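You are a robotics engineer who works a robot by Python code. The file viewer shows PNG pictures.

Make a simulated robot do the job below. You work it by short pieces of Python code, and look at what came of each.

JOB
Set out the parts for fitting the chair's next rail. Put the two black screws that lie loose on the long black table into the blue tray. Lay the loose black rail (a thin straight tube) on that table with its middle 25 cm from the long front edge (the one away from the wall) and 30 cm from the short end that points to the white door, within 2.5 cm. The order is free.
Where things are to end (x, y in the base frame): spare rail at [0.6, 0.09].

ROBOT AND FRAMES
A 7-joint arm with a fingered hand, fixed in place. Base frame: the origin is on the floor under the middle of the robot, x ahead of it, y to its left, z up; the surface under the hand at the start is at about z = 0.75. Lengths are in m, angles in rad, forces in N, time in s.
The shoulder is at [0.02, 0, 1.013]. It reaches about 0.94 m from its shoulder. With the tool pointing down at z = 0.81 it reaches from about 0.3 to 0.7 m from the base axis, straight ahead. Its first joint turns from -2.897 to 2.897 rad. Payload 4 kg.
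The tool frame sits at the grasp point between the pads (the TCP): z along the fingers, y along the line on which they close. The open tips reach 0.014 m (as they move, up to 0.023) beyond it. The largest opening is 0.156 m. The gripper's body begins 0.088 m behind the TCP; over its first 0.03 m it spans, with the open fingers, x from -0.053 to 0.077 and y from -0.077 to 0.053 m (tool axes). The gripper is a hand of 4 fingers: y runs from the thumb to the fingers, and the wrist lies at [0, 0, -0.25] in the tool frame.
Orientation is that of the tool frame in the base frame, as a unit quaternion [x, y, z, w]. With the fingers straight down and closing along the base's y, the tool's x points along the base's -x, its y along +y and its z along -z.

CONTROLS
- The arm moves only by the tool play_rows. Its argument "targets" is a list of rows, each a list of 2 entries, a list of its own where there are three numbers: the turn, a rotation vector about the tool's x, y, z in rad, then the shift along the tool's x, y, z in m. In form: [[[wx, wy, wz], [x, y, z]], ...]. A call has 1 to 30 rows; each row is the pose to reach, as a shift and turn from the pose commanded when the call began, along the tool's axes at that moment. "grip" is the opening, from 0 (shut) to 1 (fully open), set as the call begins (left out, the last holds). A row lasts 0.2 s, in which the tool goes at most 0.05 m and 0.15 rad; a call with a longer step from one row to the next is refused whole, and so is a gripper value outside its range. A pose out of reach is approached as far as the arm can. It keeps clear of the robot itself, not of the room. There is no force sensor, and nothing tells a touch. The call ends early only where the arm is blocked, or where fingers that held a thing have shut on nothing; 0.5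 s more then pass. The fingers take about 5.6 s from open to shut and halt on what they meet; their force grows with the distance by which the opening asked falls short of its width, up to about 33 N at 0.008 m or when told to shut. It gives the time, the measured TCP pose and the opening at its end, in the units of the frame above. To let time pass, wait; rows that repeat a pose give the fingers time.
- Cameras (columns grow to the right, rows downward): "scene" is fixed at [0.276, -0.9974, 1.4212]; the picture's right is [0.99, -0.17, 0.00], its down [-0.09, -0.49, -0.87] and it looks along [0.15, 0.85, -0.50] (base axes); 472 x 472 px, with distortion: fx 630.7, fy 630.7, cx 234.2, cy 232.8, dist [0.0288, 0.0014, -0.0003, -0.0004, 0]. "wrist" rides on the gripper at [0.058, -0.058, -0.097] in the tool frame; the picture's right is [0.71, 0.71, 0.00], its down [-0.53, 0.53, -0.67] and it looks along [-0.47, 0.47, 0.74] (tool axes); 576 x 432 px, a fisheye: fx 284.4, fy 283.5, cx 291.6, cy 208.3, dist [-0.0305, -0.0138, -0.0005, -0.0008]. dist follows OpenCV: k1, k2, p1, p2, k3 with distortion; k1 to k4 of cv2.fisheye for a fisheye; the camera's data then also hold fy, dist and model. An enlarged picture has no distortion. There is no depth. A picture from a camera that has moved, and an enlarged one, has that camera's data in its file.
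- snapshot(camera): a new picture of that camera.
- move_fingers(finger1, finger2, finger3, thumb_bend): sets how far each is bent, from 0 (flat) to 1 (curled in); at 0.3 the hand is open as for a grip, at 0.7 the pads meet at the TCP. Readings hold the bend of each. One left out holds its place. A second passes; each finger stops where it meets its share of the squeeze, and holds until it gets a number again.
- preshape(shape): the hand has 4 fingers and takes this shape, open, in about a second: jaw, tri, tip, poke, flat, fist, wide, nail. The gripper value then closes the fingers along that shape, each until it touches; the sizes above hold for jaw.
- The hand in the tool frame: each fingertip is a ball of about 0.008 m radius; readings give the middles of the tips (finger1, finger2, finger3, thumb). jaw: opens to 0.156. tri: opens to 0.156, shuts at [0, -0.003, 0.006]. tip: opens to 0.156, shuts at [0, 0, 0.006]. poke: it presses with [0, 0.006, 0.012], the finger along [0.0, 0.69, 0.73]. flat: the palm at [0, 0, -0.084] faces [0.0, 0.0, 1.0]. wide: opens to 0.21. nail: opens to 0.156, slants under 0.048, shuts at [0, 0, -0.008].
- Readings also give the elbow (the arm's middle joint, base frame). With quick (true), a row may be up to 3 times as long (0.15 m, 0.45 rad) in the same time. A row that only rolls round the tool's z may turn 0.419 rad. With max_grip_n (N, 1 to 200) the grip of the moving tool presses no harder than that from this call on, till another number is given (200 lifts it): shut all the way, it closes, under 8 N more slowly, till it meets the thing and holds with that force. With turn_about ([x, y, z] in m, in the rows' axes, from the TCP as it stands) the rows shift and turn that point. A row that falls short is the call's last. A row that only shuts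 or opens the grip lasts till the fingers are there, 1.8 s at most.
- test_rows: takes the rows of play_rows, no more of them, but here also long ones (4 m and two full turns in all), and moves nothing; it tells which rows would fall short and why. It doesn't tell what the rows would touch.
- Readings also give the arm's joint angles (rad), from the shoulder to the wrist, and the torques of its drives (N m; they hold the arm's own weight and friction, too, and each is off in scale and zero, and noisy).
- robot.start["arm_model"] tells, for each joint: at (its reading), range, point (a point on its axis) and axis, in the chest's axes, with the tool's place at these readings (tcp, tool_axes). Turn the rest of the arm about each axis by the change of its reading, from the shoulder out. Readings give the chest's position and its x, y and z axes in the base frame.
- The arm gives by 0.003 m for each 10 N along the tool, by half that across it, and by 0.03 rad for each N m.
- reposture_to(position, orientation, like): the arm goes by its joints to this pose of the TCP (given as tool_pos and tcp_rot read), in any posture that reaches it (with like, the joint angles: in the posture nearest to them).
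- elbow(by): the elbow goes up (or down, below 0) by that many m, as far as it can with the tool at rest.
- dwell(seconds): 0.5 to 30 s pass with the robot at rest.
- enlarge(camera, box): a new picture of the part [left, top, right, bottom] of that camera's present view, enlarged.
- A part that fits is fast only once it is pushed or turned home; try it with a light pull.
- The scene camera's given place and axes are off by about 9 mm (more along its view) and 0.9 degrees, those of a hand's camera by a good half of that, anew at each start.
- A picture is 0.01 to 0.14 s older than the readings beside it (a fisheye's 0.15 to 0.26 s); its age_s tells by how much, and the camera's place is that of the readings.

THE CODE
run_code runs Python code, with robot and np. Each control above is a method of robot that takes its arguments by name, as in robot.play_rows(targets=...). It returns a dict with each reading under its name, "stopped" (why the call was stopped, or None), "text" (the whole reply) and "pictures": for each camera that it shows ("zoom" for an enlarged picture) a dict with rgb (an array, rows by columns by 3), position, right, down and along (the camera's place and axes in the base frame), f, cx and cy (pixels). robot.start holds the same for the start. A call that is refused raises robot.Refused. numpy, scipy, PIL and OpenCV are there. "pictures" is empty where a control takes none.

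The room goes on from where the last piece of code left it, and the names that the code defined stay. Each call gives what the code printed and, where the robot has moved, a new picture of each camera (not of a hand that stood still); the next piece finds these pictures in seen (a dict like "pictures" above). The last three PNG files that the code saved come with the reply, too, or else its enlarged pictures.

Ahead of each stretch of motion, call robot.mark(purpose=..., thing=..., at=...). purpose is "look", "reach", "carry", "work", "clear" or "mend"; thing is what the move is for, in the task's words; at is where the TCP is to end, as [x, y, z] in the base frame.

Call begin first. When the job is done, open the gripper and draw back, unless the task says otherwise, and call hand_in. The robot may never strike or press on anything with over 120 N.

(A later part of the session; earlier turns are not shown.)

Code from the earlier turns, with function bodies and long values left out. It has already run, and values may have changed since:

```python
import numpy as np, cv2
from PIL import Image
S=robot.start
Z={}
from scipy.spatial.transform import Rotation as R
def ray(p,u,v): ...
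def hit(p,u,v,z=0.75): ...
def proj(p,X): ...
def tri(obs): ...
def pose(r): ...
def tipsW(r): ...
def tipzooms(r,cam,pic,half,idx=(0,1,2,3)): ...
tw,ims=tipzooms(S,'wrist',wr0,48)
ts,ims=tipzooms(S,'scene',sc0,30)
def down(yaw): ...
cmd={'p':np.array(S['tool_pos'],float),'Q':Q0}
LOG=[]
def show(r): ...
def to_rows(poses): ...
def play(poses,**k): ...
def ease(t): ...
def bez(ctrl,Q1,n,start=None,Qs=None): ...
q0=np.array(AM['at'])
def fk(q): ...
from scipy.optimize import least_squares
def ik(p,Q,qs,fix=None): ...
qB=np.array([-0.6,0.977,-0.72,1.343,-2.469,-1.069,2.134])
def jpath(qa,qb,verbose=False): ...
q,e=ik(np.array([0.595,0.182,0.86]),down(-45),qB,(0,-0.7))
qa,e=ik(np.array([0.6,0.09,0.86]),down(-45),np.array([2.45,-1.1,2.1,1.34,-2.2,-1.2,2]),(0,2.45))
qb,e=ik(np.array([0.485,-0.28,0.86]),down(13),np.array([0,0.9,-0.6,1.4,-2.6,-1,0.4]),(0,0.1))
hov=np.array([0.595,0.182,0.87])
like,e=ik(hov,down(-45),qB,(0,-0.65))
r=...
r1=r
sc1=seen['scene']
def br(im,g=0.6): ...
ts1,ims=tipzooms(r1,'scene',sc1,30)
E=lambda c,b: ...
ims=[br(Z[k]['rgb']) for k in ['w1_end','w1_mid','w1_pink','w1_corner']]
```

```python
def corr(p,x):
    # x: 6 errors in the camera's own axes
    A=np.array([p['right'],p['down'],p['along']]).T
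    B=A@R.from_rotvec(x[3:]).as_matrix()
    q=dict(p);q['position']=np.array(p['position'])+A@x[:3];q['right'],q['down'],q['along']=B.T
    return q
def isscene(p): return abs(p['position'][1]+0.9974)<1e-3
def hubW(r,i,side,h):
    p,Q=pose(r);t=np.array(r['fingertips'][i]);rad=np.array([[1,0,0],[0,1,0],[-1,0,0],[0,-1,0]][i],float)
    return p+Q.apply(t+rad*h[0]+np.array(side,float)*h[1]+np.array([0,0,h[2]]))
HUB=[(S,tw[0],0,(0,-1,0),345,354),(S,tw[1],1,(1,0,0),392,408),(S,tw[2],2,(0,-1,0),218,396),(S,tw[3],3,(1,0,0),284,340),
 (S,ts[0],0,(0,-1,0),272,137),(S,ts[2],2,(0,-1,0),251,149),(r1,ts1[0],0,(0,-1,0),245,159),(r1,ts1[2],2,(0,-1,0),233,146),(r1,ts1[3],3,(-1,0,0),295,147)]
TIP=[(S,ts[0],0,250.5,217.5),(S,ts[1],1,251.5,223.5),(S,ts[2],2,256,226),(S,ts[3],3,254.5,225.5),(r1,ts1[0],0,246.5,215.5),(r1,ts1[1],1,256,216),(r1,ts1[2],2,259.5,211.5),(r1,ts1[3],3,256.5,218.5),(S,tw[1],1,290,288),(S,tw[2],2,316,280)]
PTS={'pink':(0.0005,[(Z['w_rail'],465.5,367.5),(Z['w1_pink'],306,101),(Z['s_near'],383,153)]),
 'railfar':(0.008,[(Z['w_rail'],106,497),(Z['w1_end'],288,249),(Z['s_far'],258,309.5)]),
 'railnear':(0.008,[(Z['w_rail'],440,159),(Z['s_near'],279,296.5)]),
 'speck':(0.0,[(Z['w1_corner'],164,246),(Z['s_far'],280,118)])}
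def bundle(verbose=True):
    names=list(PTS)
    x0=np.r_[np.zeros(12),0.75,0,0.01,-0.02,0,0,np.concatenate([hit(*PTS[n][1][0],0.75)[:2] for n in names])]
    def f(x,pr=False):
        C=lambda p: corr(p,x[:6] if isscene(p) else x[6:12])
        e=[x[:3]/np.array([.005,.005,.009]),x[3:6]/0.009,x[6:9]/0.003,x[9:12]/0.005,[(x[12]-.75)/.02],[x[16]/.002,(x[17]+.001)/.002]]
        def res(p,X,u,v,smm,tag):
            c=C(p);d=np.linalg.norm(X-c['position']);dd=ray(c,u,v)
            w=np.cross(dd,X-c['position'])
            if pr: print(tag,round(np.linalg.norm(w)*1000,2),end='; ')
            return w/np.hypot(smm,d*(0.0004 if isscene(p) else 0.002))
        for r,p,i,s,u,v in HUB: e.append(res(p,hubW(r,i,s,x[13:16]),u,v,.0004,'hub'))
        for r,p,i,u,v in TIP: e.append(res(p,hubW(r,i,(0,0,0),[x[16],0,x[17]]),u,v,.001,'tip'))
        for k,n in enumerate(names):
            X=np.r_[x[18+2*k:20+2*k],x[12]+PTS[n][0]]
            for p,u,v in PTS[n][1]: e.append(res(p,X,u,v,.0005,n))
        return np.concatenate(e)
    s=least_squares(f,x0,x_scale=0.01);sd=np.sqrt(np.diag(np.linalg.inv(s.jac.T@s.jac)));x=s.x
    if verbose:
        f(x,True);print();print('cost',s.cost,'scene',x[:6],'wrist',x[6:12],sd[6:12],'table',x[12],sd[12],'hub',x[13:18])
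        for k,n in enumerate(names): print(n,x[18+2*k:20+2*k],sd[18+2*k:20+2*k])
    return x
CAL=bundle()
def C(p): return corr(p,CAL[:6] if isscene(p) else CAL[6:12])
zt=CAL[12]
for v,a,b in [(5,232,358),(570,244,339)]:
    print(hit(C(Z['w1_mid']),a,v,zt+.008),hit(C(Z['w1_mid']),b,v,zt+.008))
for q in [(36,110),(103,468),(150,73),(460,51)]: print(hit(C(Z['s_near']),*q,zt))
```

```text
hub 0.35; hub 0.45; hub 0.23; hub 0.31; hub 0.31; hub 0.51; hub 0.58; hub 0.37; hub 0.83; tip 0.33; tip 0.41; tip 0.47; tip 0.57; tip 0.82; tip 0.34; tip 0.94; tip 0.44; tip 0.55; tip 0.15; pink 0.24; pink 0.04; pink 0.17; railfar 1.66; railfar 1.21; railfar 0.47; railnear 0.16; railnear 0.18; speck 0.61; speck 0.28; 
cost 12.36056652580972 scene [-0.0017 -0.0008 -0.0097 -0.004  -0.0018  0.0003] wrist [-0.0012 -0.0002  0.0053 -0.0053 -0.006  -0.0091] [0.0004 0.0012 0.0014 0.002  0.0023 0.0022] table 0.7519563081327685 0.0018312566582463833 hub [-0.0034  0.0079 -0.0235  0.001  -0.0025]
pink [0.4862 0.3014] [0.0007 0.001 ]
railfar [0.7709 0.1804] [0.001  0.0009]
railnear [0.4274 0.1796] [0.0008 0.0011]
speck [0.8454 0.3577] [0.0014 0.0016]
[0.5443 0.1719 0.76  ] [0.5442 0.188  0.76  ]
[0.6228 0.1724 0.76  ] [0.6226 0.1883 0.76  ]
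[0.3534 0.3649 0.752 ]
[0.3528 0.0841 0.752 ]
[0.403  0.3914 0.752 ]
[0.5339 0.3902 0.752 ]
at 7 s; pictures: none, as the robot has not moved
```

```python
robot.mark(purpose='reach',thing='loose black rail',at=[0.599,0.180,0.773])
r=play(bez([[0.599,0.1803,0.83],[0.599,0.1803,0.7765]],down(-45),16),grip=0.32)
```

```text
t 12.5 pos [0.5988 0.1804 0.7778] err [-0.0002  0.0001  0.0013] roterr [ 0.0018 -0.0008  0.0014] w 0.0498 stopped None
 tips [[0.032, 0.0001, 0.0062], [0.0004, 0.0329, 0.0061], [-0.0319, 0.0006, 0.0065], [-0.0005, -0.0327, 0.0061]] bend [0.58, 0.57, 0.58, 0.57]
 q [-0.719, 1.025, -0.728, 1.237, -2.457, -1.122, 2.302] tau [-0.02, -20.74, -7.03, -6.15, -0.04, 0.05, -0.13] elbow [0.2585, 0.1759, 1.1625]
at 13 s; pictures: scene, wrist
```

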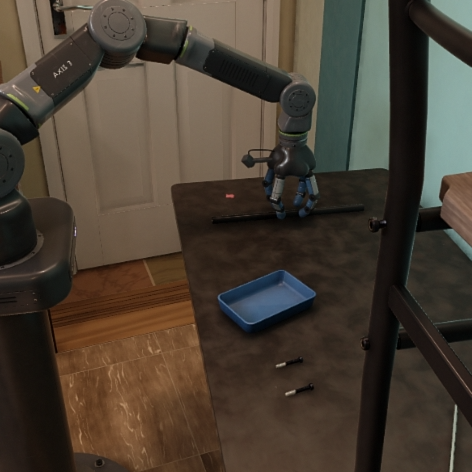

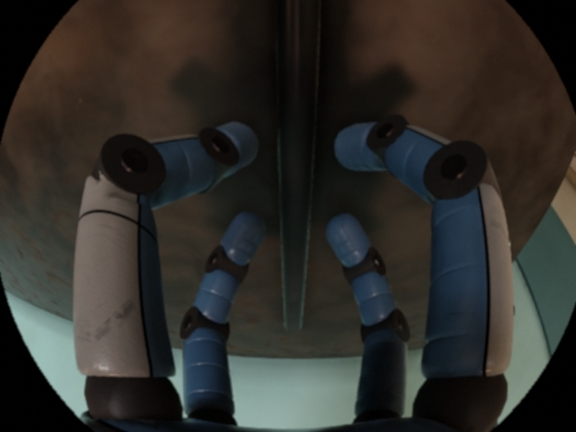

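```python
r2=r;wr2=seen['wrist']
Z['w2_end']=E('wrist',[245,275,341,371]);Z['w2_mid']=E('wrist',[250,40,346,136]);Z['w2_left']=E('wrist',[40,50,136,146]);Z['w2_pink']=E('wrist',[470,0,566,96])
ims=[br(Z[k]['rgb']) for k in ['w2_end','w2_mid','w2_left','w2_pink']]
Image.fromarray(np.vstack([np.hstack(ims[:2]),np.hstack(ims[2:])])).save('w1.png')
Z['s2']=E('scene',[255,160,335,240]);Image.fromarray(br(Z['s2']['rgb'])).resize((944,944)).save('s1.png')
```

```text
at 13 s; pictures: w1.png, s1.png
```

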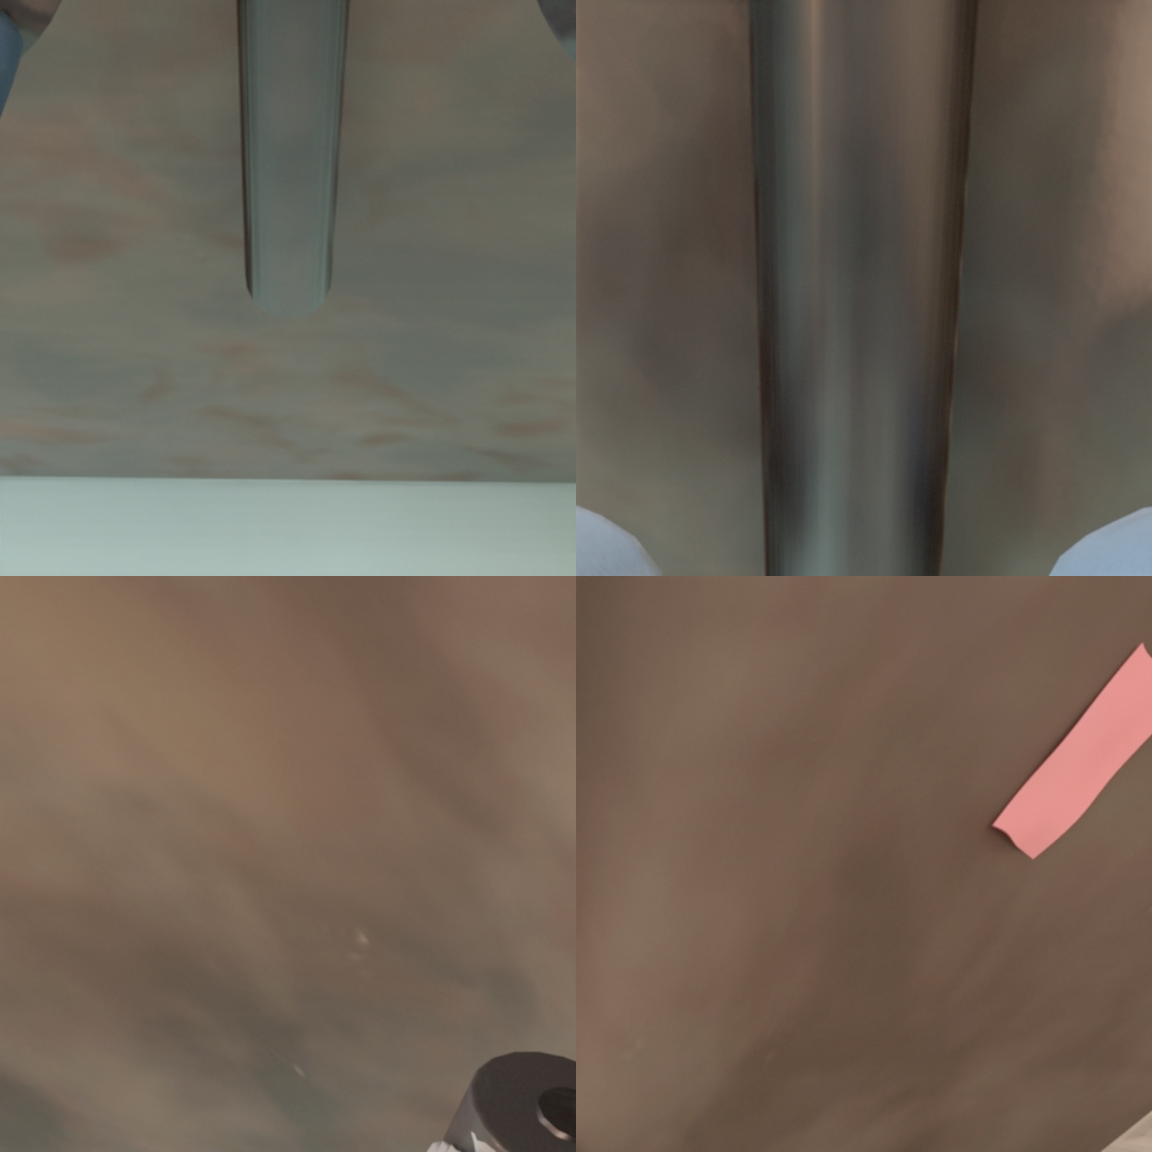

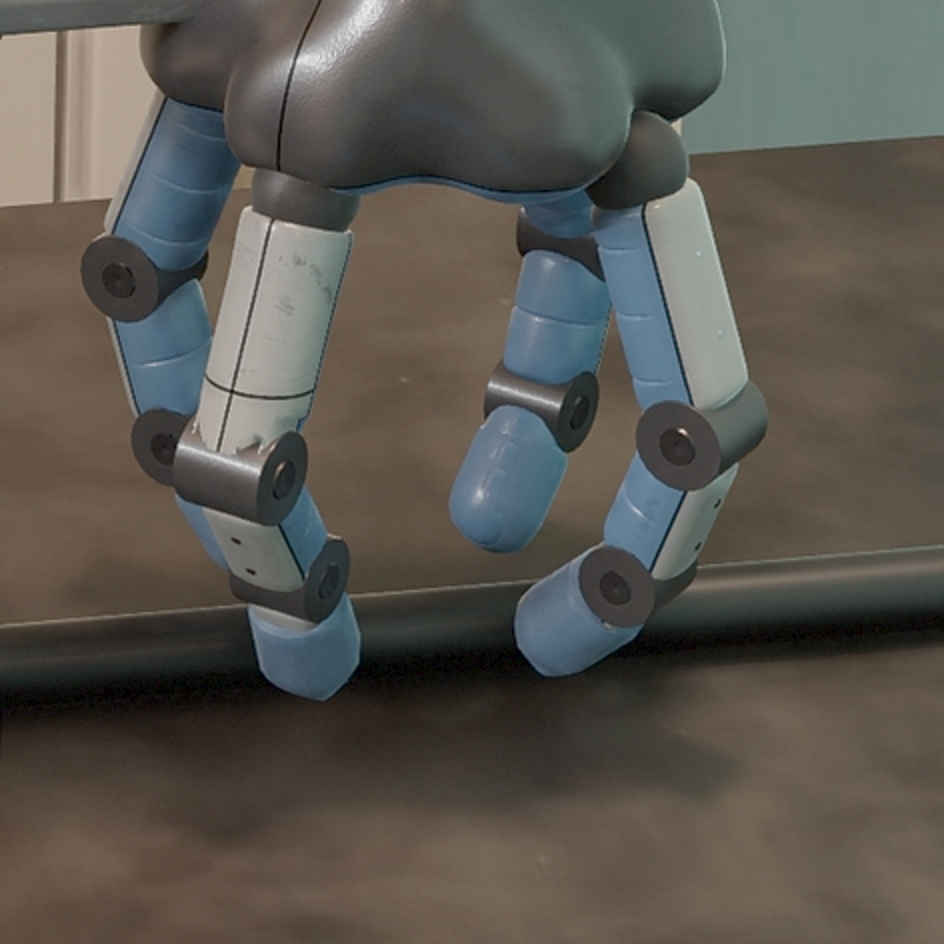

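```python
PTS['railfar'][1].append((Z['w2_end'],288,288))
PTS['pinkA']=(0.0005,[(Z['w1_pink'],246,150),(Z['w2_pink'],416,250),(Z['s_near'],404,163),(Z['w_rail'],451,364)])
PTS['pinkB']=(0.0005,[(Z['w1_pink'],293,175),(Z['w2_pink'],456,283),(Z['s_near'],407,147),(Z['w_rail'],456,382)])
PTS['pinkC']=(0.0005,[(Z['w1_pink'],314,24),(Z['w2_pink'],567,67),(Z['s_near'],359,161),(Z['w_rail'],476,354)])
CAL=bundle();zt=CAL[12]
# rail height from its apparent width at two heights
def railw(p,pts,z):
    return [np.linalg.norm(hit(C(p),a,v,z)-hit(C(p),b,v,z)) for v,a,b in pts],[ (hit(C(p),a,v,z)+hit(C(p),b,v,z))/2 for v,a,b in pts]
for z in [0.756,0.758,0.76,0.762]:
    print(z,railw(Z['w1_mid'],[(5,232,358),(570,244,339)],z),railw(Z['w2_mid'],[(5,174,401),(570,190,366)],z))
```

```text
hub 0.36; hub 0.54; hub 0.28; hub 0.27; hub 0.28; hub 0.61; hub 0.93; hub 0.47; hub 0.7; tip 0.26; tip 0.48; tip 0.58; tip 0.59; tip 1.06; tip 0.5; tip 0.99; tip 0.32; tip 0.77; tip 0.12; pink 0.39; pink 0.21; pink 0.2; railfar 1.9; railfar 0.87; railfar 0.66; railfar 0.44; railnear 0.16; railnear 0.16; speck 0.27; speck 0.12; pinkA 0.87; pinkA 0.79; pinkA 0.42; pinkA 1.01; pinkB 0.78; pinkB 0.74; pinkB 0.07; pinkB 0.73; pinkC 0.82; pinkC 0.66; pinkC 0.37; pinkC 0.71; 
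cost 19.011445850160253 scene [-0.0013 -0.001  -0.008  -0.0038 -0.0021  0.0006] wrist [-0.0012  0.0001  0.0057 -0.004  -0.0065 -0.0092] [0.0004 0.0011 0.0013 0.0014 0.0019 0.0021] table 0.7525590312973328 0.0017434800436038963 hub [-0.0036  0.0078 -0.0235  0.0008 -0.0025]
pink [0.4864 0.3009] [0.0007 0.0009]
railfar [0.7702 0.1804] [0.0009 0.0007]
railnear [0.4275 0.1793] [0.0008 0.001 ]
speck [0.8444 0.3567] [0.0013 0.0014]
pinkA [0.4928 0.2918] [0.0006 0.0008]
pinkB [0.4967 0.3047] [0.0006 0.0008]
pinkC [0.4756 0.2965] [0.0006 0.0008]
0.756 ([np.float64(0.016364887126602348), np.float64(0.016186339820537275)], [array([0.545 , 0.1799, 0.756 ]), array([0.6248, 0.1803, 0.756 ])]) ([np.float64(0.016189640954690537), np.float64(0.016483253541938355)], [array([0.5338, 0.1807, 0.756 ]), array([0.5777, 0.1808, 0.756 ])])
0.758 ([np.float64(0.01620715144839721), np.float64(0.016030325100148488)], [array([0.5447, 0.1799, 0.758 ]), array([0.6238, 0.1803, 0.758 ])]) ([np.float64(0.015904600172377832), np.float64(0.016193043308258555)], [array([0.5336, 0.1806, 0.758 ]), array([0.5767, 0.1807, 0.758 ])])
0.76 ([np.float64(0.01604941577019207), np.float64(0.015874310379759678)], [array([0.5444, 0.1799, 0.76  ]), array([0.6227, 0.1803, 0.76  ])]) ([np.float64(0.015619559390065159), np.float64(0.015902833074578786)], [array([0.5333, 0.1806, 0.76  ]), array([0.5756, 0.1807, 0.76  ])])
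0.762 ([np.float64(0.01589168009198696), np.float64(0.015718295659370864)], [array([0.5442, 0.1799, 0.762 ]), array([0.6217, 0.1803, 0.762 ])]) ([np.float64(0.015334518607752486), np.float64(0.015612622840899013)], [array([0.5331, 0.1806, 0.762 ]), array([0.5746, 0.1807, 0.762 ])])
at 13 s; pictures: none, as the robot has not moved
```

```python
robot.mark(purpose='reach',thing='loose black rail',at=[0.599,0.1805,0.765])
r=play(bez([[0.599,0.1805,0.765]],down(-45),3))
r=play([(cmd['p'],cmd['Q'])],grip=0,max_grip_n=15)
Z['s3']=E('scene',[255,160,335,240]);Image.fromarray(br(Z['s3']['rgb'])).resize((944,944)).save('s1.png')
```

```text
t 13.7 pos [0.5998 0.1797 0.7663] err [ 0.0008 -0.0008  0.0013] roterr [ 0.0018 -0.0008  0.0014] w 0.0496 stopped None
 tips [[0.032, 0.0001, 0.0062], [0.0004, 0.0329, 0.0061], [-0.0319, 0.0006, 0.0065], [-0.0005, -0.0327, 0.0061]] bend [0.58, 0.57, 0.58, 0.57]
 q [-0.716, 1.042, -0.721, 1.239, -2.447, -1.105, 2.297] tau [-0.06, -19.94, -6.87, -5.4, -0.09, -0.02, -0.15] elbow [0.2572, 0.1739, 1.1537]
t 15.8 pos [0.5991 0.1793 0.7656] err [ 0.0001 -0.0012  0.0006] roterr [ 0.0018 -0.0008  0.004 ] w 0.0213 stopped None
 tips [[0.0156, 0.0054, 0.005], [0.0039, 0.017, 0.0037], [-0.0129, -0.0032, 0.0033], [0.0, -0.015, 0.0043]] bend [0.66, 0.67, 0.7, 0.65]
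 q [-0.716, 1.042, -0.721, 1.239, -2.447, -1.105, 2.293] tau [-0.66, -21.11, -6.93, -5.93, -0.01, 0.15, -0.04] elbow [0.2572, 0.1739, 1.1537]
at 16 s; pictures: scene, wrist, s1.png
```

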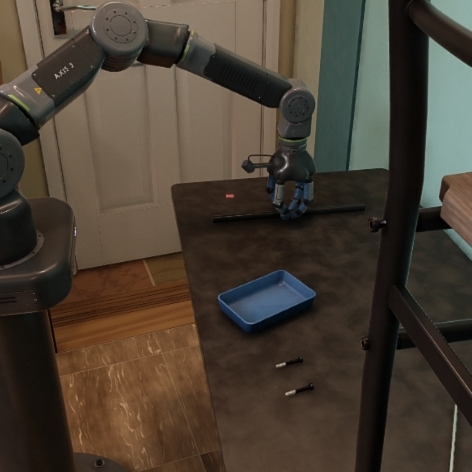

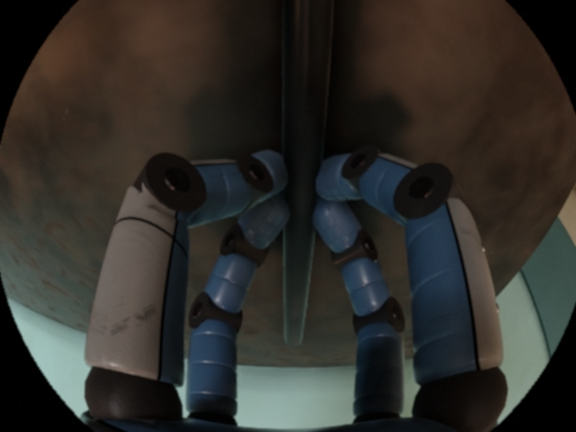

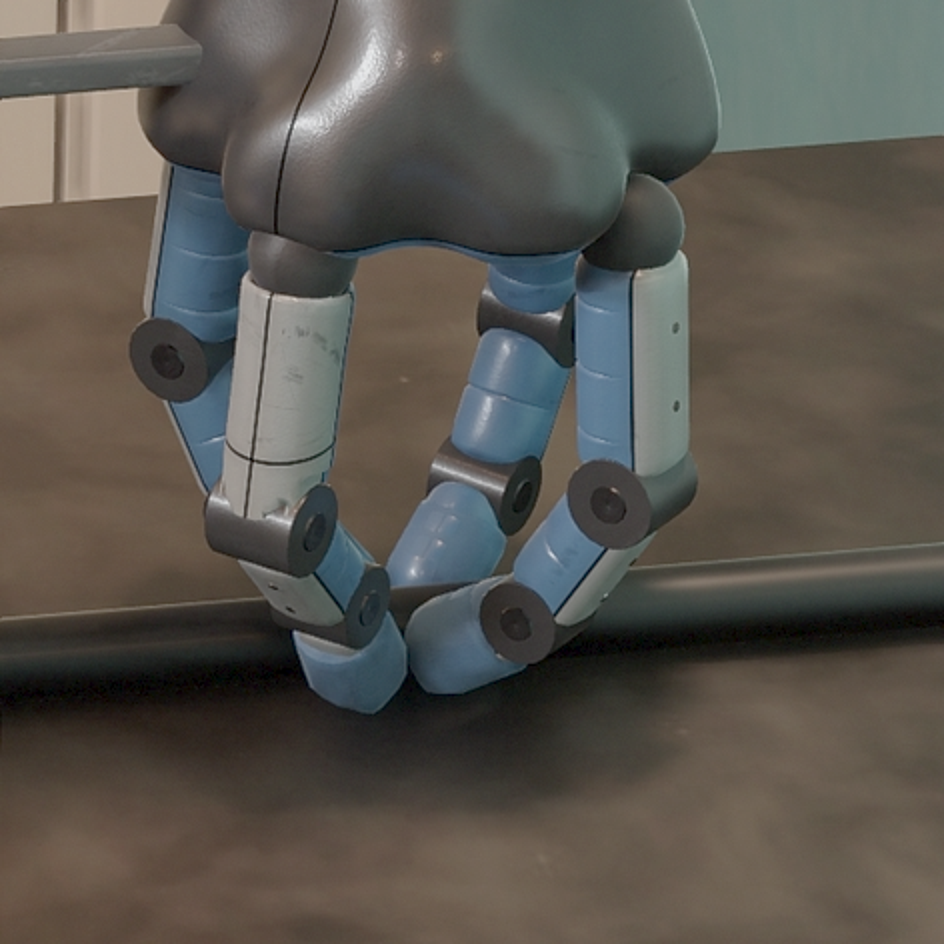

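```python
end=[0.599,0.0885,0.7645]
robot.mark(purpose='carry',thing='loose black rail',at=end)
r=play(bez([[0.599,0.1805,0.805],[0.599,0.0885,0.805],end],down(-45),12))
Z['s4']=E('scene',[205,140,395,330]);Image.fromarray(br(Z['s4']['rgb'])).resize((944,944)).save('s1.png')
Z['s5']=E('scene',[265,180,345,260]);Z['s6']=E('scene',[205,200,285,280]);Z['s7']=E('scene',[325,190,405,270])
Image.fromarray(np.hstack([br(Z[k]['rgb']) for k in ['s6','s5','s7']])).save('s2.png')
```

```text
t 18.8 pos [0.5984 0.088  0.7653] err [-0.0006 -0.0005  0.0008] roterr [ 0.0011 -0.0026  0.0014] w 0.0204 stopped None
 tips [[0.0159, 0.0041, 0.005], [0.0022, 0.0176, 0.0042], [-0.0114, -0.0029, 0.0043], [0.0, -0.015, 0.0043]] bend [0.67, 0.66, 0.69, 0.65]
 q [-0.604, 0.984, -0.724, 1.358, -2.45, -1.054, 2.117] tau [0.16, -20.51, -7.49, -5.5, -0.19, -0.03, -0.13] elbow [0.2695, 0.1429, 1.1731]
at 19 s; pictures: scene, wrist, s1.png, s2.png
```

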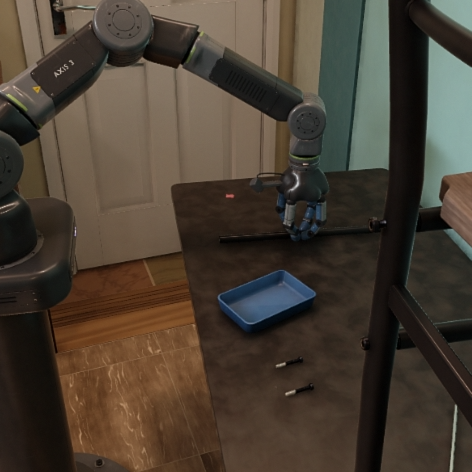

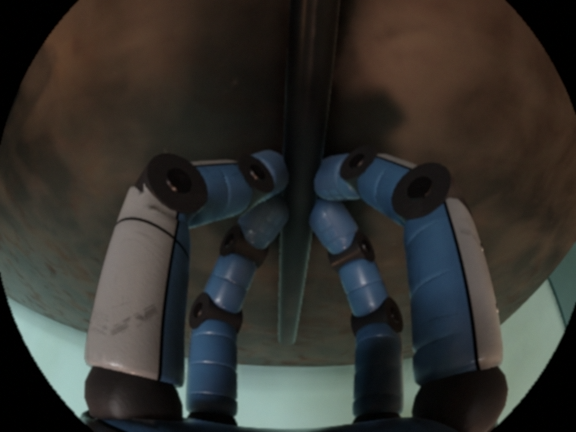

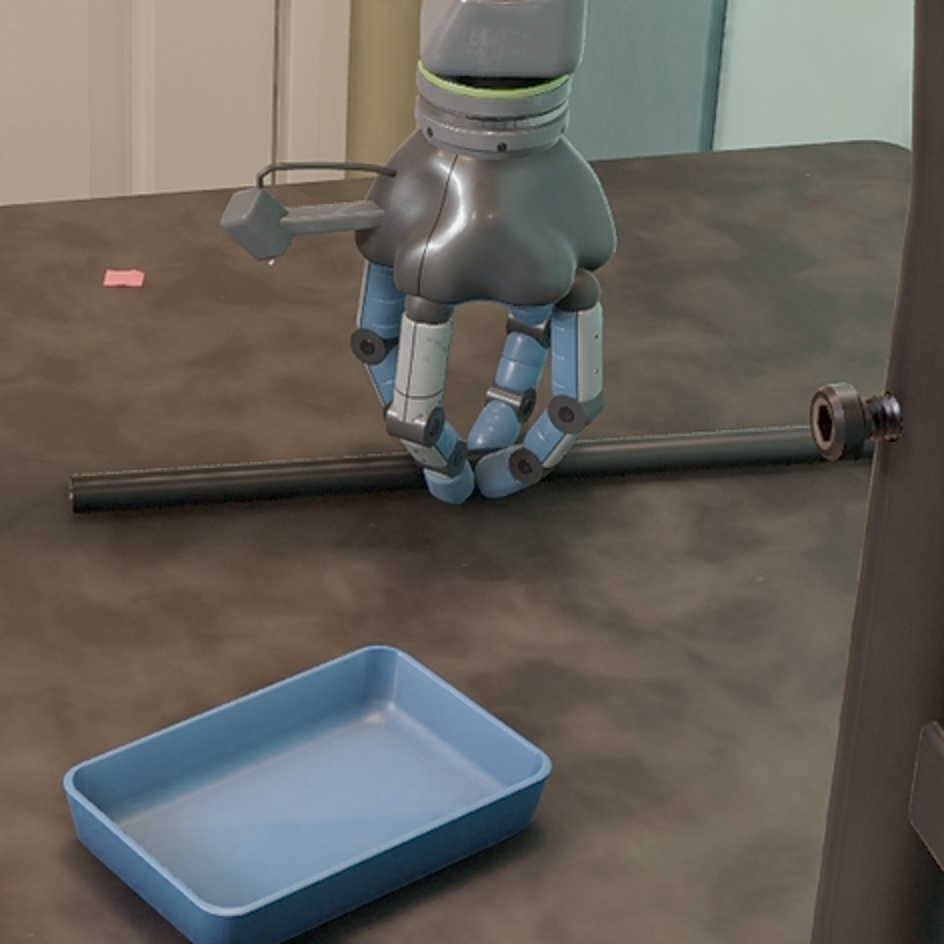

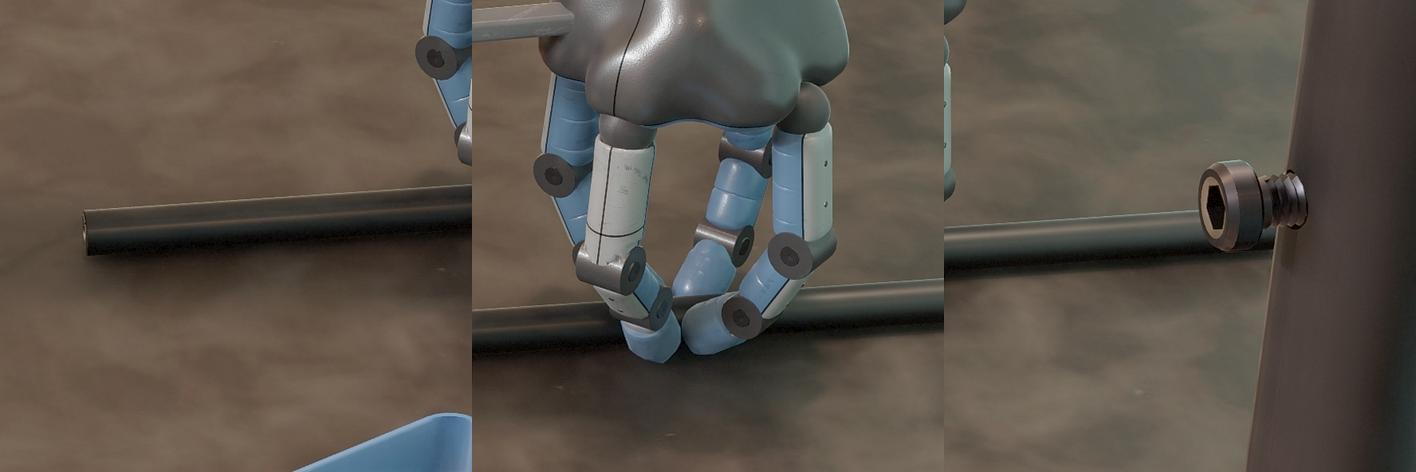

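```python
wr3=seen['wrist']
w=C(wr3);n=np.cross(ray(w,315.5,10),ray(w,287.5,340))
for k,u,v in [('s6',85,233),('s5',10,330),('s5',465,303),('s7',250,232)]:
    c=C(Z[k]);d=ray(c,u,v);t=(w['position']-c['position'])@n/(d@n);print(c['position']+t*d)
print('before grip')
w=C(wr2);n=np.cross(ray(C(Z['w2_mid']),287.5,5),ray(C(Z['w2_end']),288,288))
for k,u,v in [('s_near',279,296.5),('s2',10,333),('s2',465,295),('s_far',258,309.5)]:
    c=C(Z[k]);d=ray(c,u,v);t=(w['position']-c['position'])@n/(d@n);print(c['position']+t*d)
for n_,pts,z in [('screws',[(97,188),(248,143),(152,353),(311,302)],.755),('tray',[(52,222),(304,118),(437,211),(178,331)],.78)]:
    for q in pts: print(n_,q,hit(C(Z[n_]),*q,z))
```

```text
[0.4308 0.0984 0.7594]
[0.5293 0.0943 0.7602]
[0.6936 0.0877 0.7585]
[0.7444 0.0856 0.7596]
before grip
[0.4276 0.1805 0.7597]
[0.5258 0.1806 0.7598]
[0.701  0.1808 0.7595]
[0.7705 0.1808 0.7596]
screws (97, 188) [ 0.4615 -0.2878  0.755 ]
screws (248, 143) [ 0.505  -0.2777  0.755 ]
screws (152, 353) [ 0.4615 -0.3482  0.755 ]
screws (311, 302) [ 0.5053 -0.3378  0.755 ]
tray (52, 222) [ 0.3953 -0.1249  0.78  ]
tray (304, 118) [ 0.5237 -0.0637  0.78  ]
tray (437, 211) [ 0.5644 -0.1459  0.78  ]
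tray (178, 331) [ 0.4354 -0.2091  0.78  ]
at 19 s; pictures: none, as the robot has not moved
```

```python
up=[0.595,0.075,0.83]
robot.mark(purpose='clear',thing='loose black rail',at=up)
r=play([(cmd['p'],cmd['Q'])],grip=0.32)
r=play(bez([[0.599,0.0885,0.81],up],down(-45),6))
robot.mark(purpose='reach',thing='first black screw',at=[0.485,-0.282,0.76])
r=robot.preshape(shape='nail');show(r)
```

```text
t 20.2 pos [0.5982 0.0878 0.7652] err [-0.0008 -0.0007  0.0007] roterr [0.     0.     0.0014] w 0.0509 stopped None
 tips [[0.033, 0.0005, 0.0058], [0.0008, 0.035, 0.0059], [-0.0317, -0.0011, 0.006], [-0.0001, -0.0332, 0.0059]] bend [0.58, 0.57, 0.58, 0.57]
 q [-0.604, 0.986, -0.726, 1.356, -2.45, -1.056, 2.117] tau [-0.23, -20.47, -7.01, -5.89, -0.19, -0.04, -0.1] elbow [0.2704, 0.142, 1.172]
t 21.9 pos [0.594  0.0766 0.8299] err [-0.001   0.0016 -0.0001] roterr [0.     0.     0.0014] w 0.0508 stopped None
 tips [[0.033, 0.0005, 0.0058], [0.0014, 0.0332, 0.0064], [-0.0317, -0.0011, 0.006], [-0.0001, -0.0332, 0.0059]] bend [0.58, 0.57, 0.58, 0.57]
 q [-0.625, 0.883, -0.792, 1.365, -2.494, -1.157, 2.114] tau [-0.65, -20.0, -7.25, -6.31, -0.29, -0.09, -0.1] elbow [0.2563, 0.1333, 1.2004]
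t 22.8 pos [0.5938 0.0766 0.8303] err [-0.0012  0.0016  0.0003] roterr [0.     0.     0.0014] w 0.1509 stopped None
 tips [[0.107, 0.0, -0.0053], [-0.0007, 0.0849, 0.0074], [-0.1073, 0.0001, -0.0051], [0.0002, -0.086, 0.0055]] bend [0.12, 0.3, 0.12, 0.32]
 q [-0.625, 0.883, -0.792, 1.365, -2.496, -1.157, 2.114] tau [-0.2, -19.01, -7.31, -6.49, -0.12, -0.01, -0.05] elbow [0.2563, 0.1333, 1.2004]
at 23 s; pictures: scene, wrist
```

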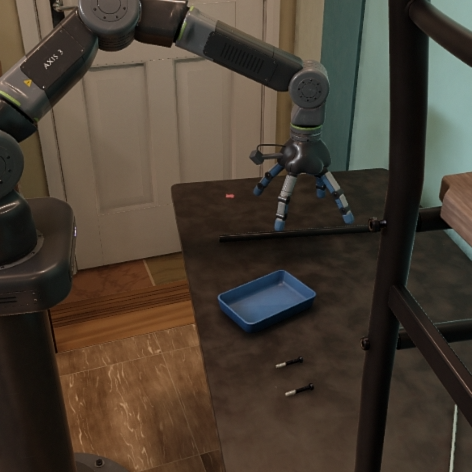

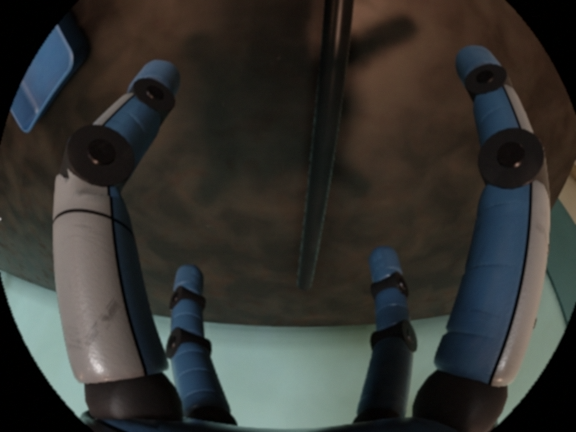

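```python
s1=np.array([0.487,-0.282]);s2=np.array([0.487,-0.342])
ps=bez([[0.57,0.0,0.865],[0.487,-0.282,0.88],[*s1,0.79]],down(13),20)
t=robot.test_rows(targets=to_rows(ps+[(np.r_[s1,0.75],down(13)),(np.array([0.48,-0.136,0.81]),down(13)),(np.r_[s2,0.75],down(13))]))
print(t['text'])
if 'would fall short: row' not in t['text']:
    robot.mark(purpose='reach',thing='first black screw',at=[*s1,0.752])
    r=play(ps,grip=0.11,max_grip_n=200)
```

```text
every row is in reach
fingertips at the last pose, as now bent (base frame): [[0.383, -0.366, 0.755], [0.468, -0.259, 0.743], [0.591, -0.318, 0.755], [0.506, -0.426, 0.744]]
t 27.3 pos [ 0.4867 -0.2817  0.7894] err [-0.0003  0.0003 -0.0006] roterr [0.002  0.0002 0.0015] w 0.0176 stopped None
 tips [[0.1137, 0.0005, -0.0101], [0.0002, 0.0166, -0.0081], [-0.1117, -0.0005, -0.0084], [-0.0002, -0.0174, -0.0076]] bend [0.02, 0.71, 0.06, 0.59]
 q [0.038, 0.833, -0.721, 1.55, -2.519, -1.0, 0.4] tau [-0.46, -18.93, -6.29, -6.11, -0.14, 0.06, -0.12] elbow [0.2787, -0.0338, 1.2158]
at 27 s; pictures: scene, wrist
```

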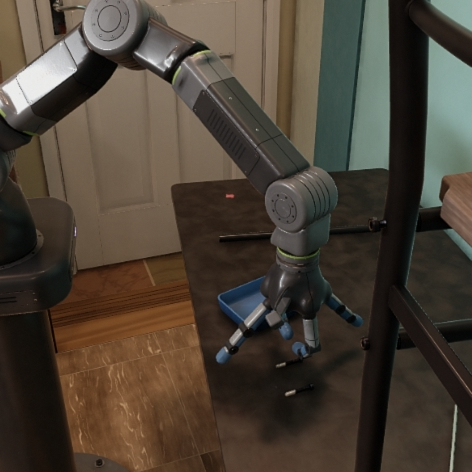

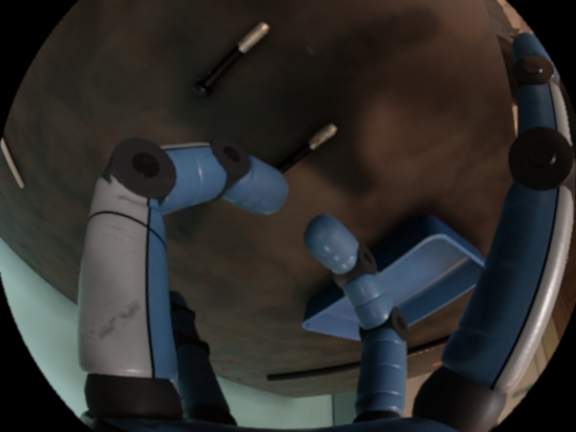

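```python
r4=r;wr4=seen['wrist']
Z['w4_s1']=E('wrist',[255,100,351,196]);Z['w4_s2']=E('wrist',[182,12,278,108]);Z['w4_tray']=E('wrist',[295,180,495,380]);Z['w4_tips']=E('wrist',[230,150,360,280])
ims=[br(Z[k]['rgb']) for k in ['w4_s1','w4_s2','w4_tray','w4_tips']]
Image.fromarray(np.vstack([np.hstack(ims[:2]),np.hstack(ims[2:])])).save('w1.png')
Z['s8']=E('scene',[255,318,335,398]);Image.fromarray(br(Z['s8']['rgb'])).resize((944,944)).save('s1.png')
```

```text
at 27 s; pictures: w1.png, s1.png
```

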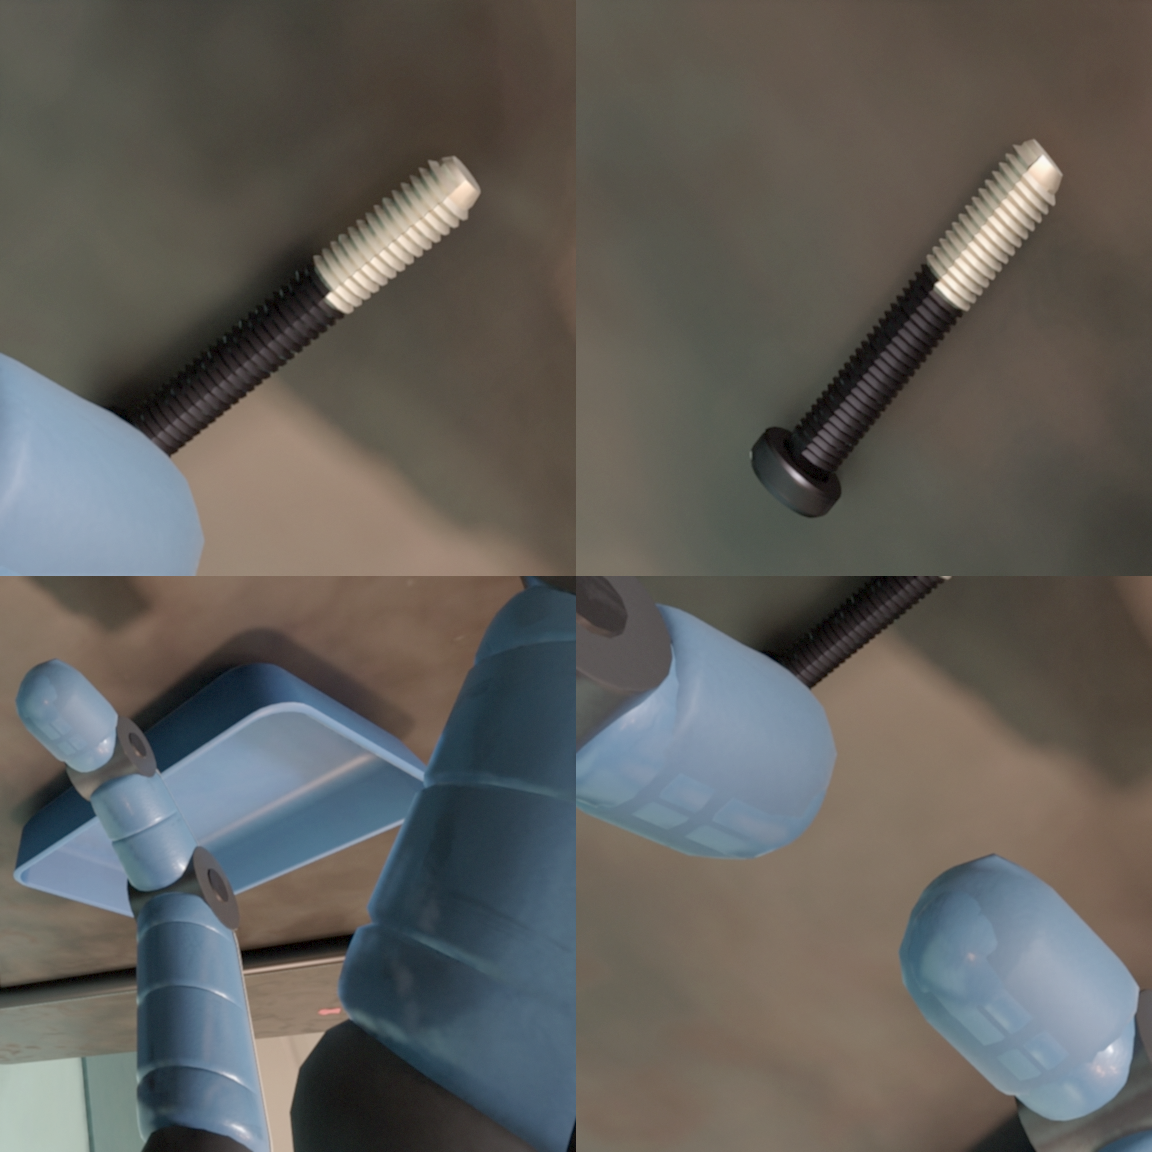

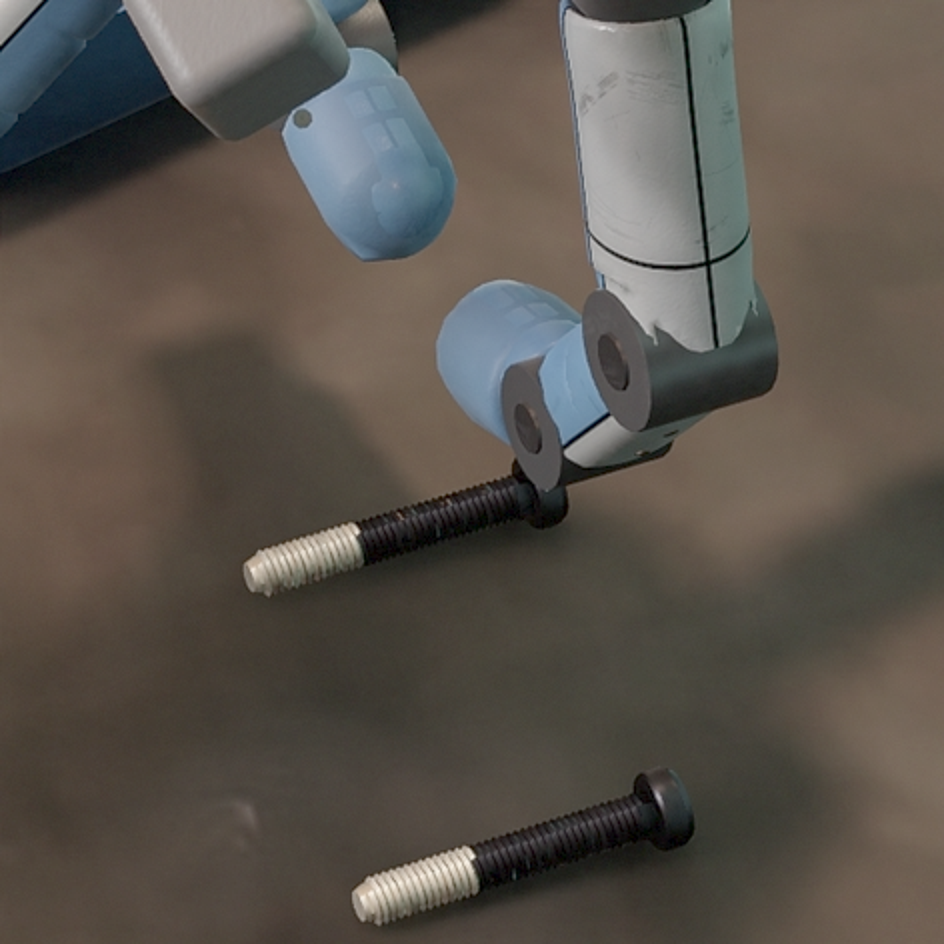

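```python
PTS['s1tip']=(0.003,[(Z['w4_s1'],467,173),(Z['s8'],125,288.5)])
PTS['s1mid']=(0.0037,[(Z['w4_s1'],329,287),(Z['s8'],176.5,272)])
PTS['s2tip']=(0.003,[(Z['w4_s2'],472,157),(Z['s8'],179.5,452.5)])
PTS['s2mid']=(0.0037,[(Z['w4_s2'],370,286),(Z['s8'],235,435)])
PTS['s2head']=(0.005,[(Z['w4_s2'],220,472),(Z['s8'],332,404.5)])
TIP+=[(r4,Z['s8'],1,195,98),(r4,Z['s8'],3,252,174),(r4,Z['w4_tips'],1,409,371),(r4,Z['w4_tips'],3,160,183)]
CAL=bundle();zt=CAL[12]
for n in ['s1tip','s1mid','s2tip','s2mid','s2head']:
    print(n,tri([(C(p),u,v) for p,u,v in PTS[n][1]]))
print('tips',tri([(C(Z['s8']),195,98),(C(Z['w4_tips']),409,371)]),tri([(C(Z['s8']),252,174),(C(Z['w4_tips']),160,183)]),tipsW(r4))
print('tray',tri([(C(Z['tray']),178,329),(C(Z['w4_tray']),288,130)]),tri([(C(Z['tray']),434,213),(C(Z['w4_tray']),17,299)]))
```

```text
hub 0.26; hub 0.72; hub 0.42; hub 0.39; hub 0.28; hub 0.66; hub 0.97; hub 0.66; hub 0.49; tip 0.66; tip 0.77; tip 0.99; tip 0.74; tip 1.27; tip 0.43; tip 1.12; tip 0.11; tip 0.74; tip 0.28; tip 0.88; tip 1.08; tip 0.94; tip 1.61; pink 0.38; pink 0.17; pink 0.18; railfar 1.79; railfar 0.88; railfar 0.49; railfar 0.37; railnear 0.07; railnear 0.08; speck 0.37; speck 0.2; pinkA 0.85; pinkA 0.76; pinkA 0.43; pinkA 0.96; pinkB 0.75; pinkB 0.75; pinkB 0.04; pinkB 0.76; pinkC 0.78; pinkC 0.64; pinkC 0.38; pinkC 0.79; s1tip 0.23; s1tip 0.28; s1mid 0.13; s1mid 0.17; s2tip 0.03; s2tip 0.04; s2mid 0.11; s2mid 0.16; s2head 0.09; s2head 0.15; 
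cost 23.433198733040925 scene [-0.0017 -0.0043 -0.0053 -0.0062 -0.0017  0.0008] wrist [-0.0013 -0.0003  0.0062 -0.0039 -0.0067 -0.009 ] [0.0004 0.0011 0.0013 0.0014 0.0018 0.002 ] table 0.7522224468915611 0.00171627284768969 hub [-0.0038  0.0078 -0.0232  0.0001 -0.0024]
pink [0.4866 0.3006] [0.0006 0.0008]
railfar [0.7699 0.1803] [0.0009 0.0006]
railnear [0.4278 0.1794] [0.0007 0.001 ]
speck [0.8439 0.3561] [0.0012 0.0013]
pinkA [0.493  0.2915] [0.0006 0.0008]
pinkB [0.4968 0.3044] [0.0006 0.0008]
pinkC [0.4758 0.2963] [0.0006 0.0008]
s1tip [ 0.4612 -0.286 ] [0.0005 0.0007]
s1mid [ 0.4762 -0.2829] [0.0005 0.0007]
s2tip [ 0.4614 -0.3459] [0.0005 0.0006]
s2mid [ 0.4764 -0.343 ] [0.0006 0.0006]
s2head [ 0.5026 -0.3381] [0.0006 0.0006]
s1tip (array([ 0.4612, -0.286 ,  0.7552]), [np.float64(0.0002517491586596911), np.float64(0.00025174915865978426)])
s1mid (array([ 0.4762, -0.2828,  0.7557]), [np.float64(0.00014223783869035084), np.float64(0.0001422378386903508)])
s2tip (array([ 0.4614, -0.346 ,  0.7553]), [np.float64(2.761280065968406e-05), np.float64(2.7612800659525434e-05)])
s2mid (array([ 0.4765, -0.3429,  0.7557]), [np.float64(0.00011370050255030663), np.float64(0.00011370050255048546)])
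s2head (array([ 0.5027, -0.338 ,  0.7569]), [np.float64(1.6219627039021175e-05), np.float64(1.6219627039026606e-05)])
tips (array([ 0.4867, -0.2549,  0.7904]), [np.float64(0.0003087816413071239), np.float64(0.00030878164130726364)]) (array([ 0.4907, -0.2967,  0.7989]), [np.float64(2.0194442349979656e-06), np.float64(2.0194442350370807e-06)]) [[ 0.3758 -0.307   0.7995]
 [ 0.4827 -0.2656  0.7975]
 [ 0.5956 -0.2569  0.7978]
 [ 0.4908 -0.2986  0.797 ]]
tray (array([ 0.434 , -0.2156,  0.788 ]), [np.float64(7.520154300180478e-05), np.float64(7.520154300200213e-05)]) (array([ 0.5643, -0.1399,  0.7762]), [np.float64(0.0005515685374188307), np.float64(0.0005515685374186557)])
at 27 s; pictures: none, as the robot has not moved
```

```python
s1=np.array([0.4863,-0.2805]);s2=np.array([0.4865,-0.3408])
robot.mark(purpose='reach',thing='first black screw',at=[*s1,0.7505])
r=play(bez([[*s1,0.77],[*s1,0.7505]],down(12),7))
def look(cx,cy,tag):
    Z[tag+'w']=E('wrist',[230,145,370,285]);Z[tag+'s']=E('scene',[cx-40,cy-40,cx+40,cy+40])
    Image.fromarray(np.hstack([br(Z[tag+'w']['rgb']),cv2.resize(br(Z[tag+'s']['rgb']),(576,576))])).save('l.png')
look(292,355,'a')
```

```text
t 29.1 pos [ 0.4869 -0.281   0.7506] err [ 0.0006 -0.0005  0.0001] roterr [0.002  0.0002 0.001 ] w 0.0176 stopped None
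 tips [[0.1137, 0.0005, -0.0101], [0.0002, 0.0166, -0.0081], [-0.1117, -0.0005, -0.0084], [-0.0002, -0.0174, -0.0076]] bend [0.02, 0.71, 0.06, 0.59]
 q [0.056, 0.901, -0.689, 1.552, -2.471, -0.939, 0.391] tau [-0.3, -19.33, -6.51, -5.45, -0.04, 0.09, -0.14] elbow [0.2907, -0.0403, 1.1928]
at 29 s; pictures: scene, wrist, l.png
```

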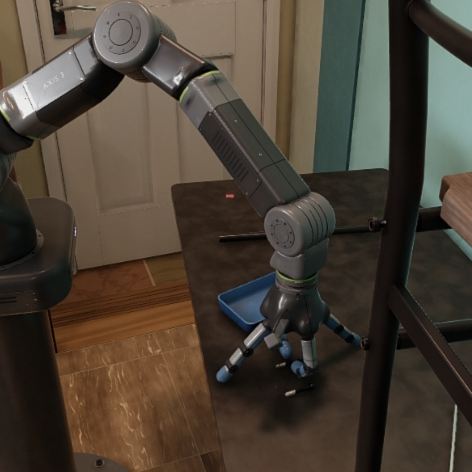

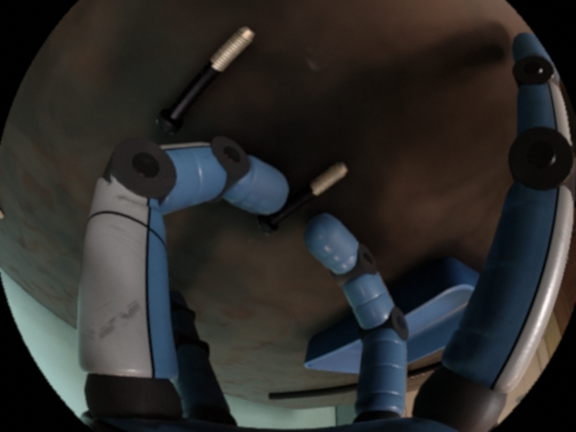

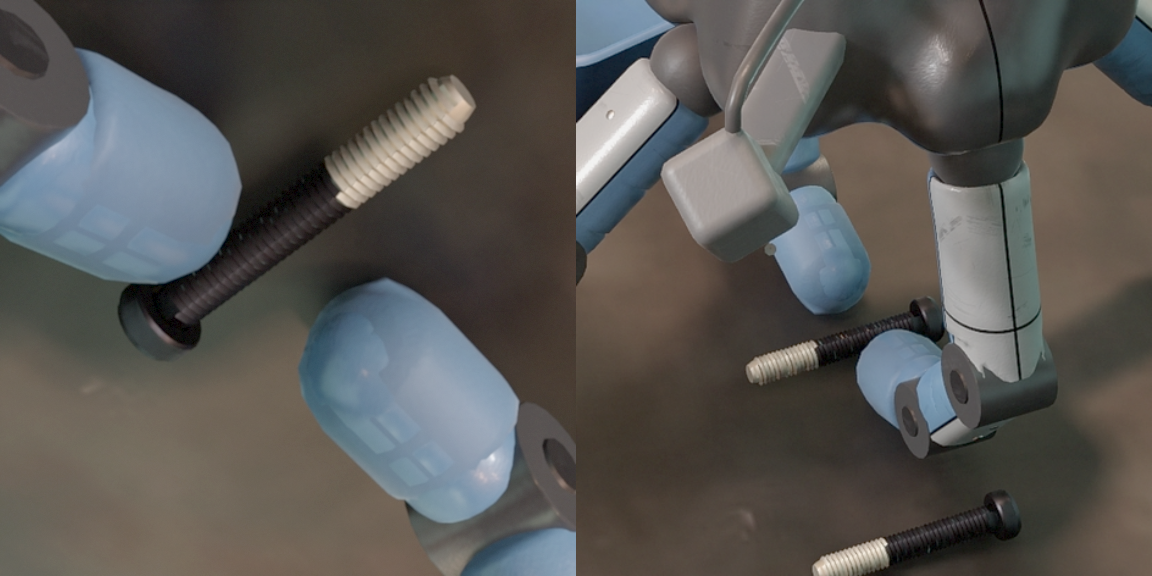

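```python
PTS['s1tip'][1].append((Z['aw'],464,91));PTS['s1mid'][1].append((Z['aw'],340,184))
PTS['s1head']=(0.005,[(Z['aw'],158,320),(Z['screws'],241,145)])
r5=r
TIP+=[(r5,Z['as'],1,(829-576)*472/576,270*472/576),(r5,Z['as'],3,(899-576)*472/576,372*472/576)]
CAL=bundle();zt=CAL[12]
for n in ['s1tip','s1mid']:
    print(n,tri([(C(p),u,v) for p,u,v in PTS[n][1] if not isscene(p)]),tri([(C(p),u,v) for p,u,v in PTS[n][1]]))
# nail corners, taken to lie in the pinch plane
p_,Q_=pose(r5);c=C(Z['aw'])
for u,v in [(385,278),(355,284),(325,305),(305,345),(242,187),(232,148),(205,118)]:
    o=Q_.inv().apply(c['position']-p_);d=Q_.inv().apply(ray(c,u,v));print((u,v),o-d*o[0]/d[0])
```

```text
hub 0.31; hub 0.64; hub 0.35; hub 0.34; hub 0.37; hub 0.58; hub 0.87; hub 0.54; hub 0.57; tip 0.76; tip 0.66; tip 0.92; tip 0.68; tip 1.22; tip 0.33; tip 1.08; tip 0.21; tip 0.62; tip 0.22; tip 1.37; tip 0.67; tip 1.02; tip 1.75; tip 0.86; tip 0.46; pink 0.47; pink 0.14; pink 0.21; railfar 1.91; railfar 0.95; railfar 0.46; railfar 0.52; railnear 0.15; railnear 0.17; speck 0.46; speck 0.22; pinkA 0.81; pinkA 0.88; pinkA 0.5; pinkA 1.14; pinkB 0.72; pinkB 0.78; pinkB 0.05; pinkB 0.69; pinkC 0.77; pinkC 0.76; pinkC 0.47; pinkC 0.55; s1tip 1.08; s1tip 0.31; s1tip 1.13; s1mid 1.05; s1mid 0.4; s1mid 1.19; s2tip 0.15; s2tip 0.24; s2mid 0.22; s2mid 0.39; s2head 0.24; s2head 0.42; s1head 0.35; s1head 0.56; 
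cost 33.486633120573636 scene [-0.0015 -0.0039 -0.0069 -0.0062 -0.002   0.0007] wrist [-0.0012 -0.0002  0.0061 -0.0035 -0.0067 -0.0093] [0.0004 0.0011 0.0013 0.0014 0.0018 0.0019] table 0.7517595161499543 0.001704739551502281 hub [-0.0037  0.0078 -0.0232  0.0001 -0.0024]
pink [0.4864 0.3009] [0.0006 0.0008]
railfar [0.7704 0.1804] [0.0008 0.0006]
railnear [0.4276 0.1795] [0.0007 0.001 ]
speck [0.8443 0.3566] [0.0011 0.0012]
pinkA [0.4928 0.2919] [0.0005 0.0007]
pinkB [0.4967 0.3049] [0.0006 0.0008]
pinkC [0.4756 0.2967] [0.0006 0.0008]
s1tip [ 0.4612 -0.2868] [0.0004 0.0006]
s1mid [ 0.4763 -0.2838] [0.0005 0.0006]
s2tip [ 0.4614 -0.3461] [0.0005 0.0006]
s2mid [ 0.4765 -0.3431] [0.0005 0.0006]
s2head [ 0.5027 -0.3382] [0.0006 0.0006]
s1head [ 0.5026 -0.2797] [0.0006 0.0008]
s1tip (array([ 0.4628, -0.28  ,  0.7428]), [np.float64(0.00046546431675984146), np.float64(0.00046546431676005234)]) (array([ 0.4614, -0.2861,  0.7538]), [np.float64(0.0008788091307219436), np.float64(0.00048507498009512723), np.float64(0.0011920917478082274)])
s1mid (array([ 0.4793, -0.2779,  0.7457]), [np.float64(0.0006351828608990019), np.float64(0.0006351828608990764)]) (array([ 0.4766, -0.283 ,  0.7544]), [np.float64(0.0007973846319002775), np.float64(0.0005424721785394168), np.float64(0.0012781998405343282)])
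(385, 278) [0.     0.0196 0.006 ]
(355, 284) [0.     0.0136 0.0004]
(325, 305) [ 0.      0.008  -0.0071]
(305, 345) [ 0.      0.0045 -0.0154]
(242, 187) [ 0.     -0.0049  0.0017]
(232, 148) [ 0.     -0.0066  0.0072]
(205, 118) [ 0.     -0.0109  0.0086]
at 29 s; pictures: none, as the robot has not moved
```

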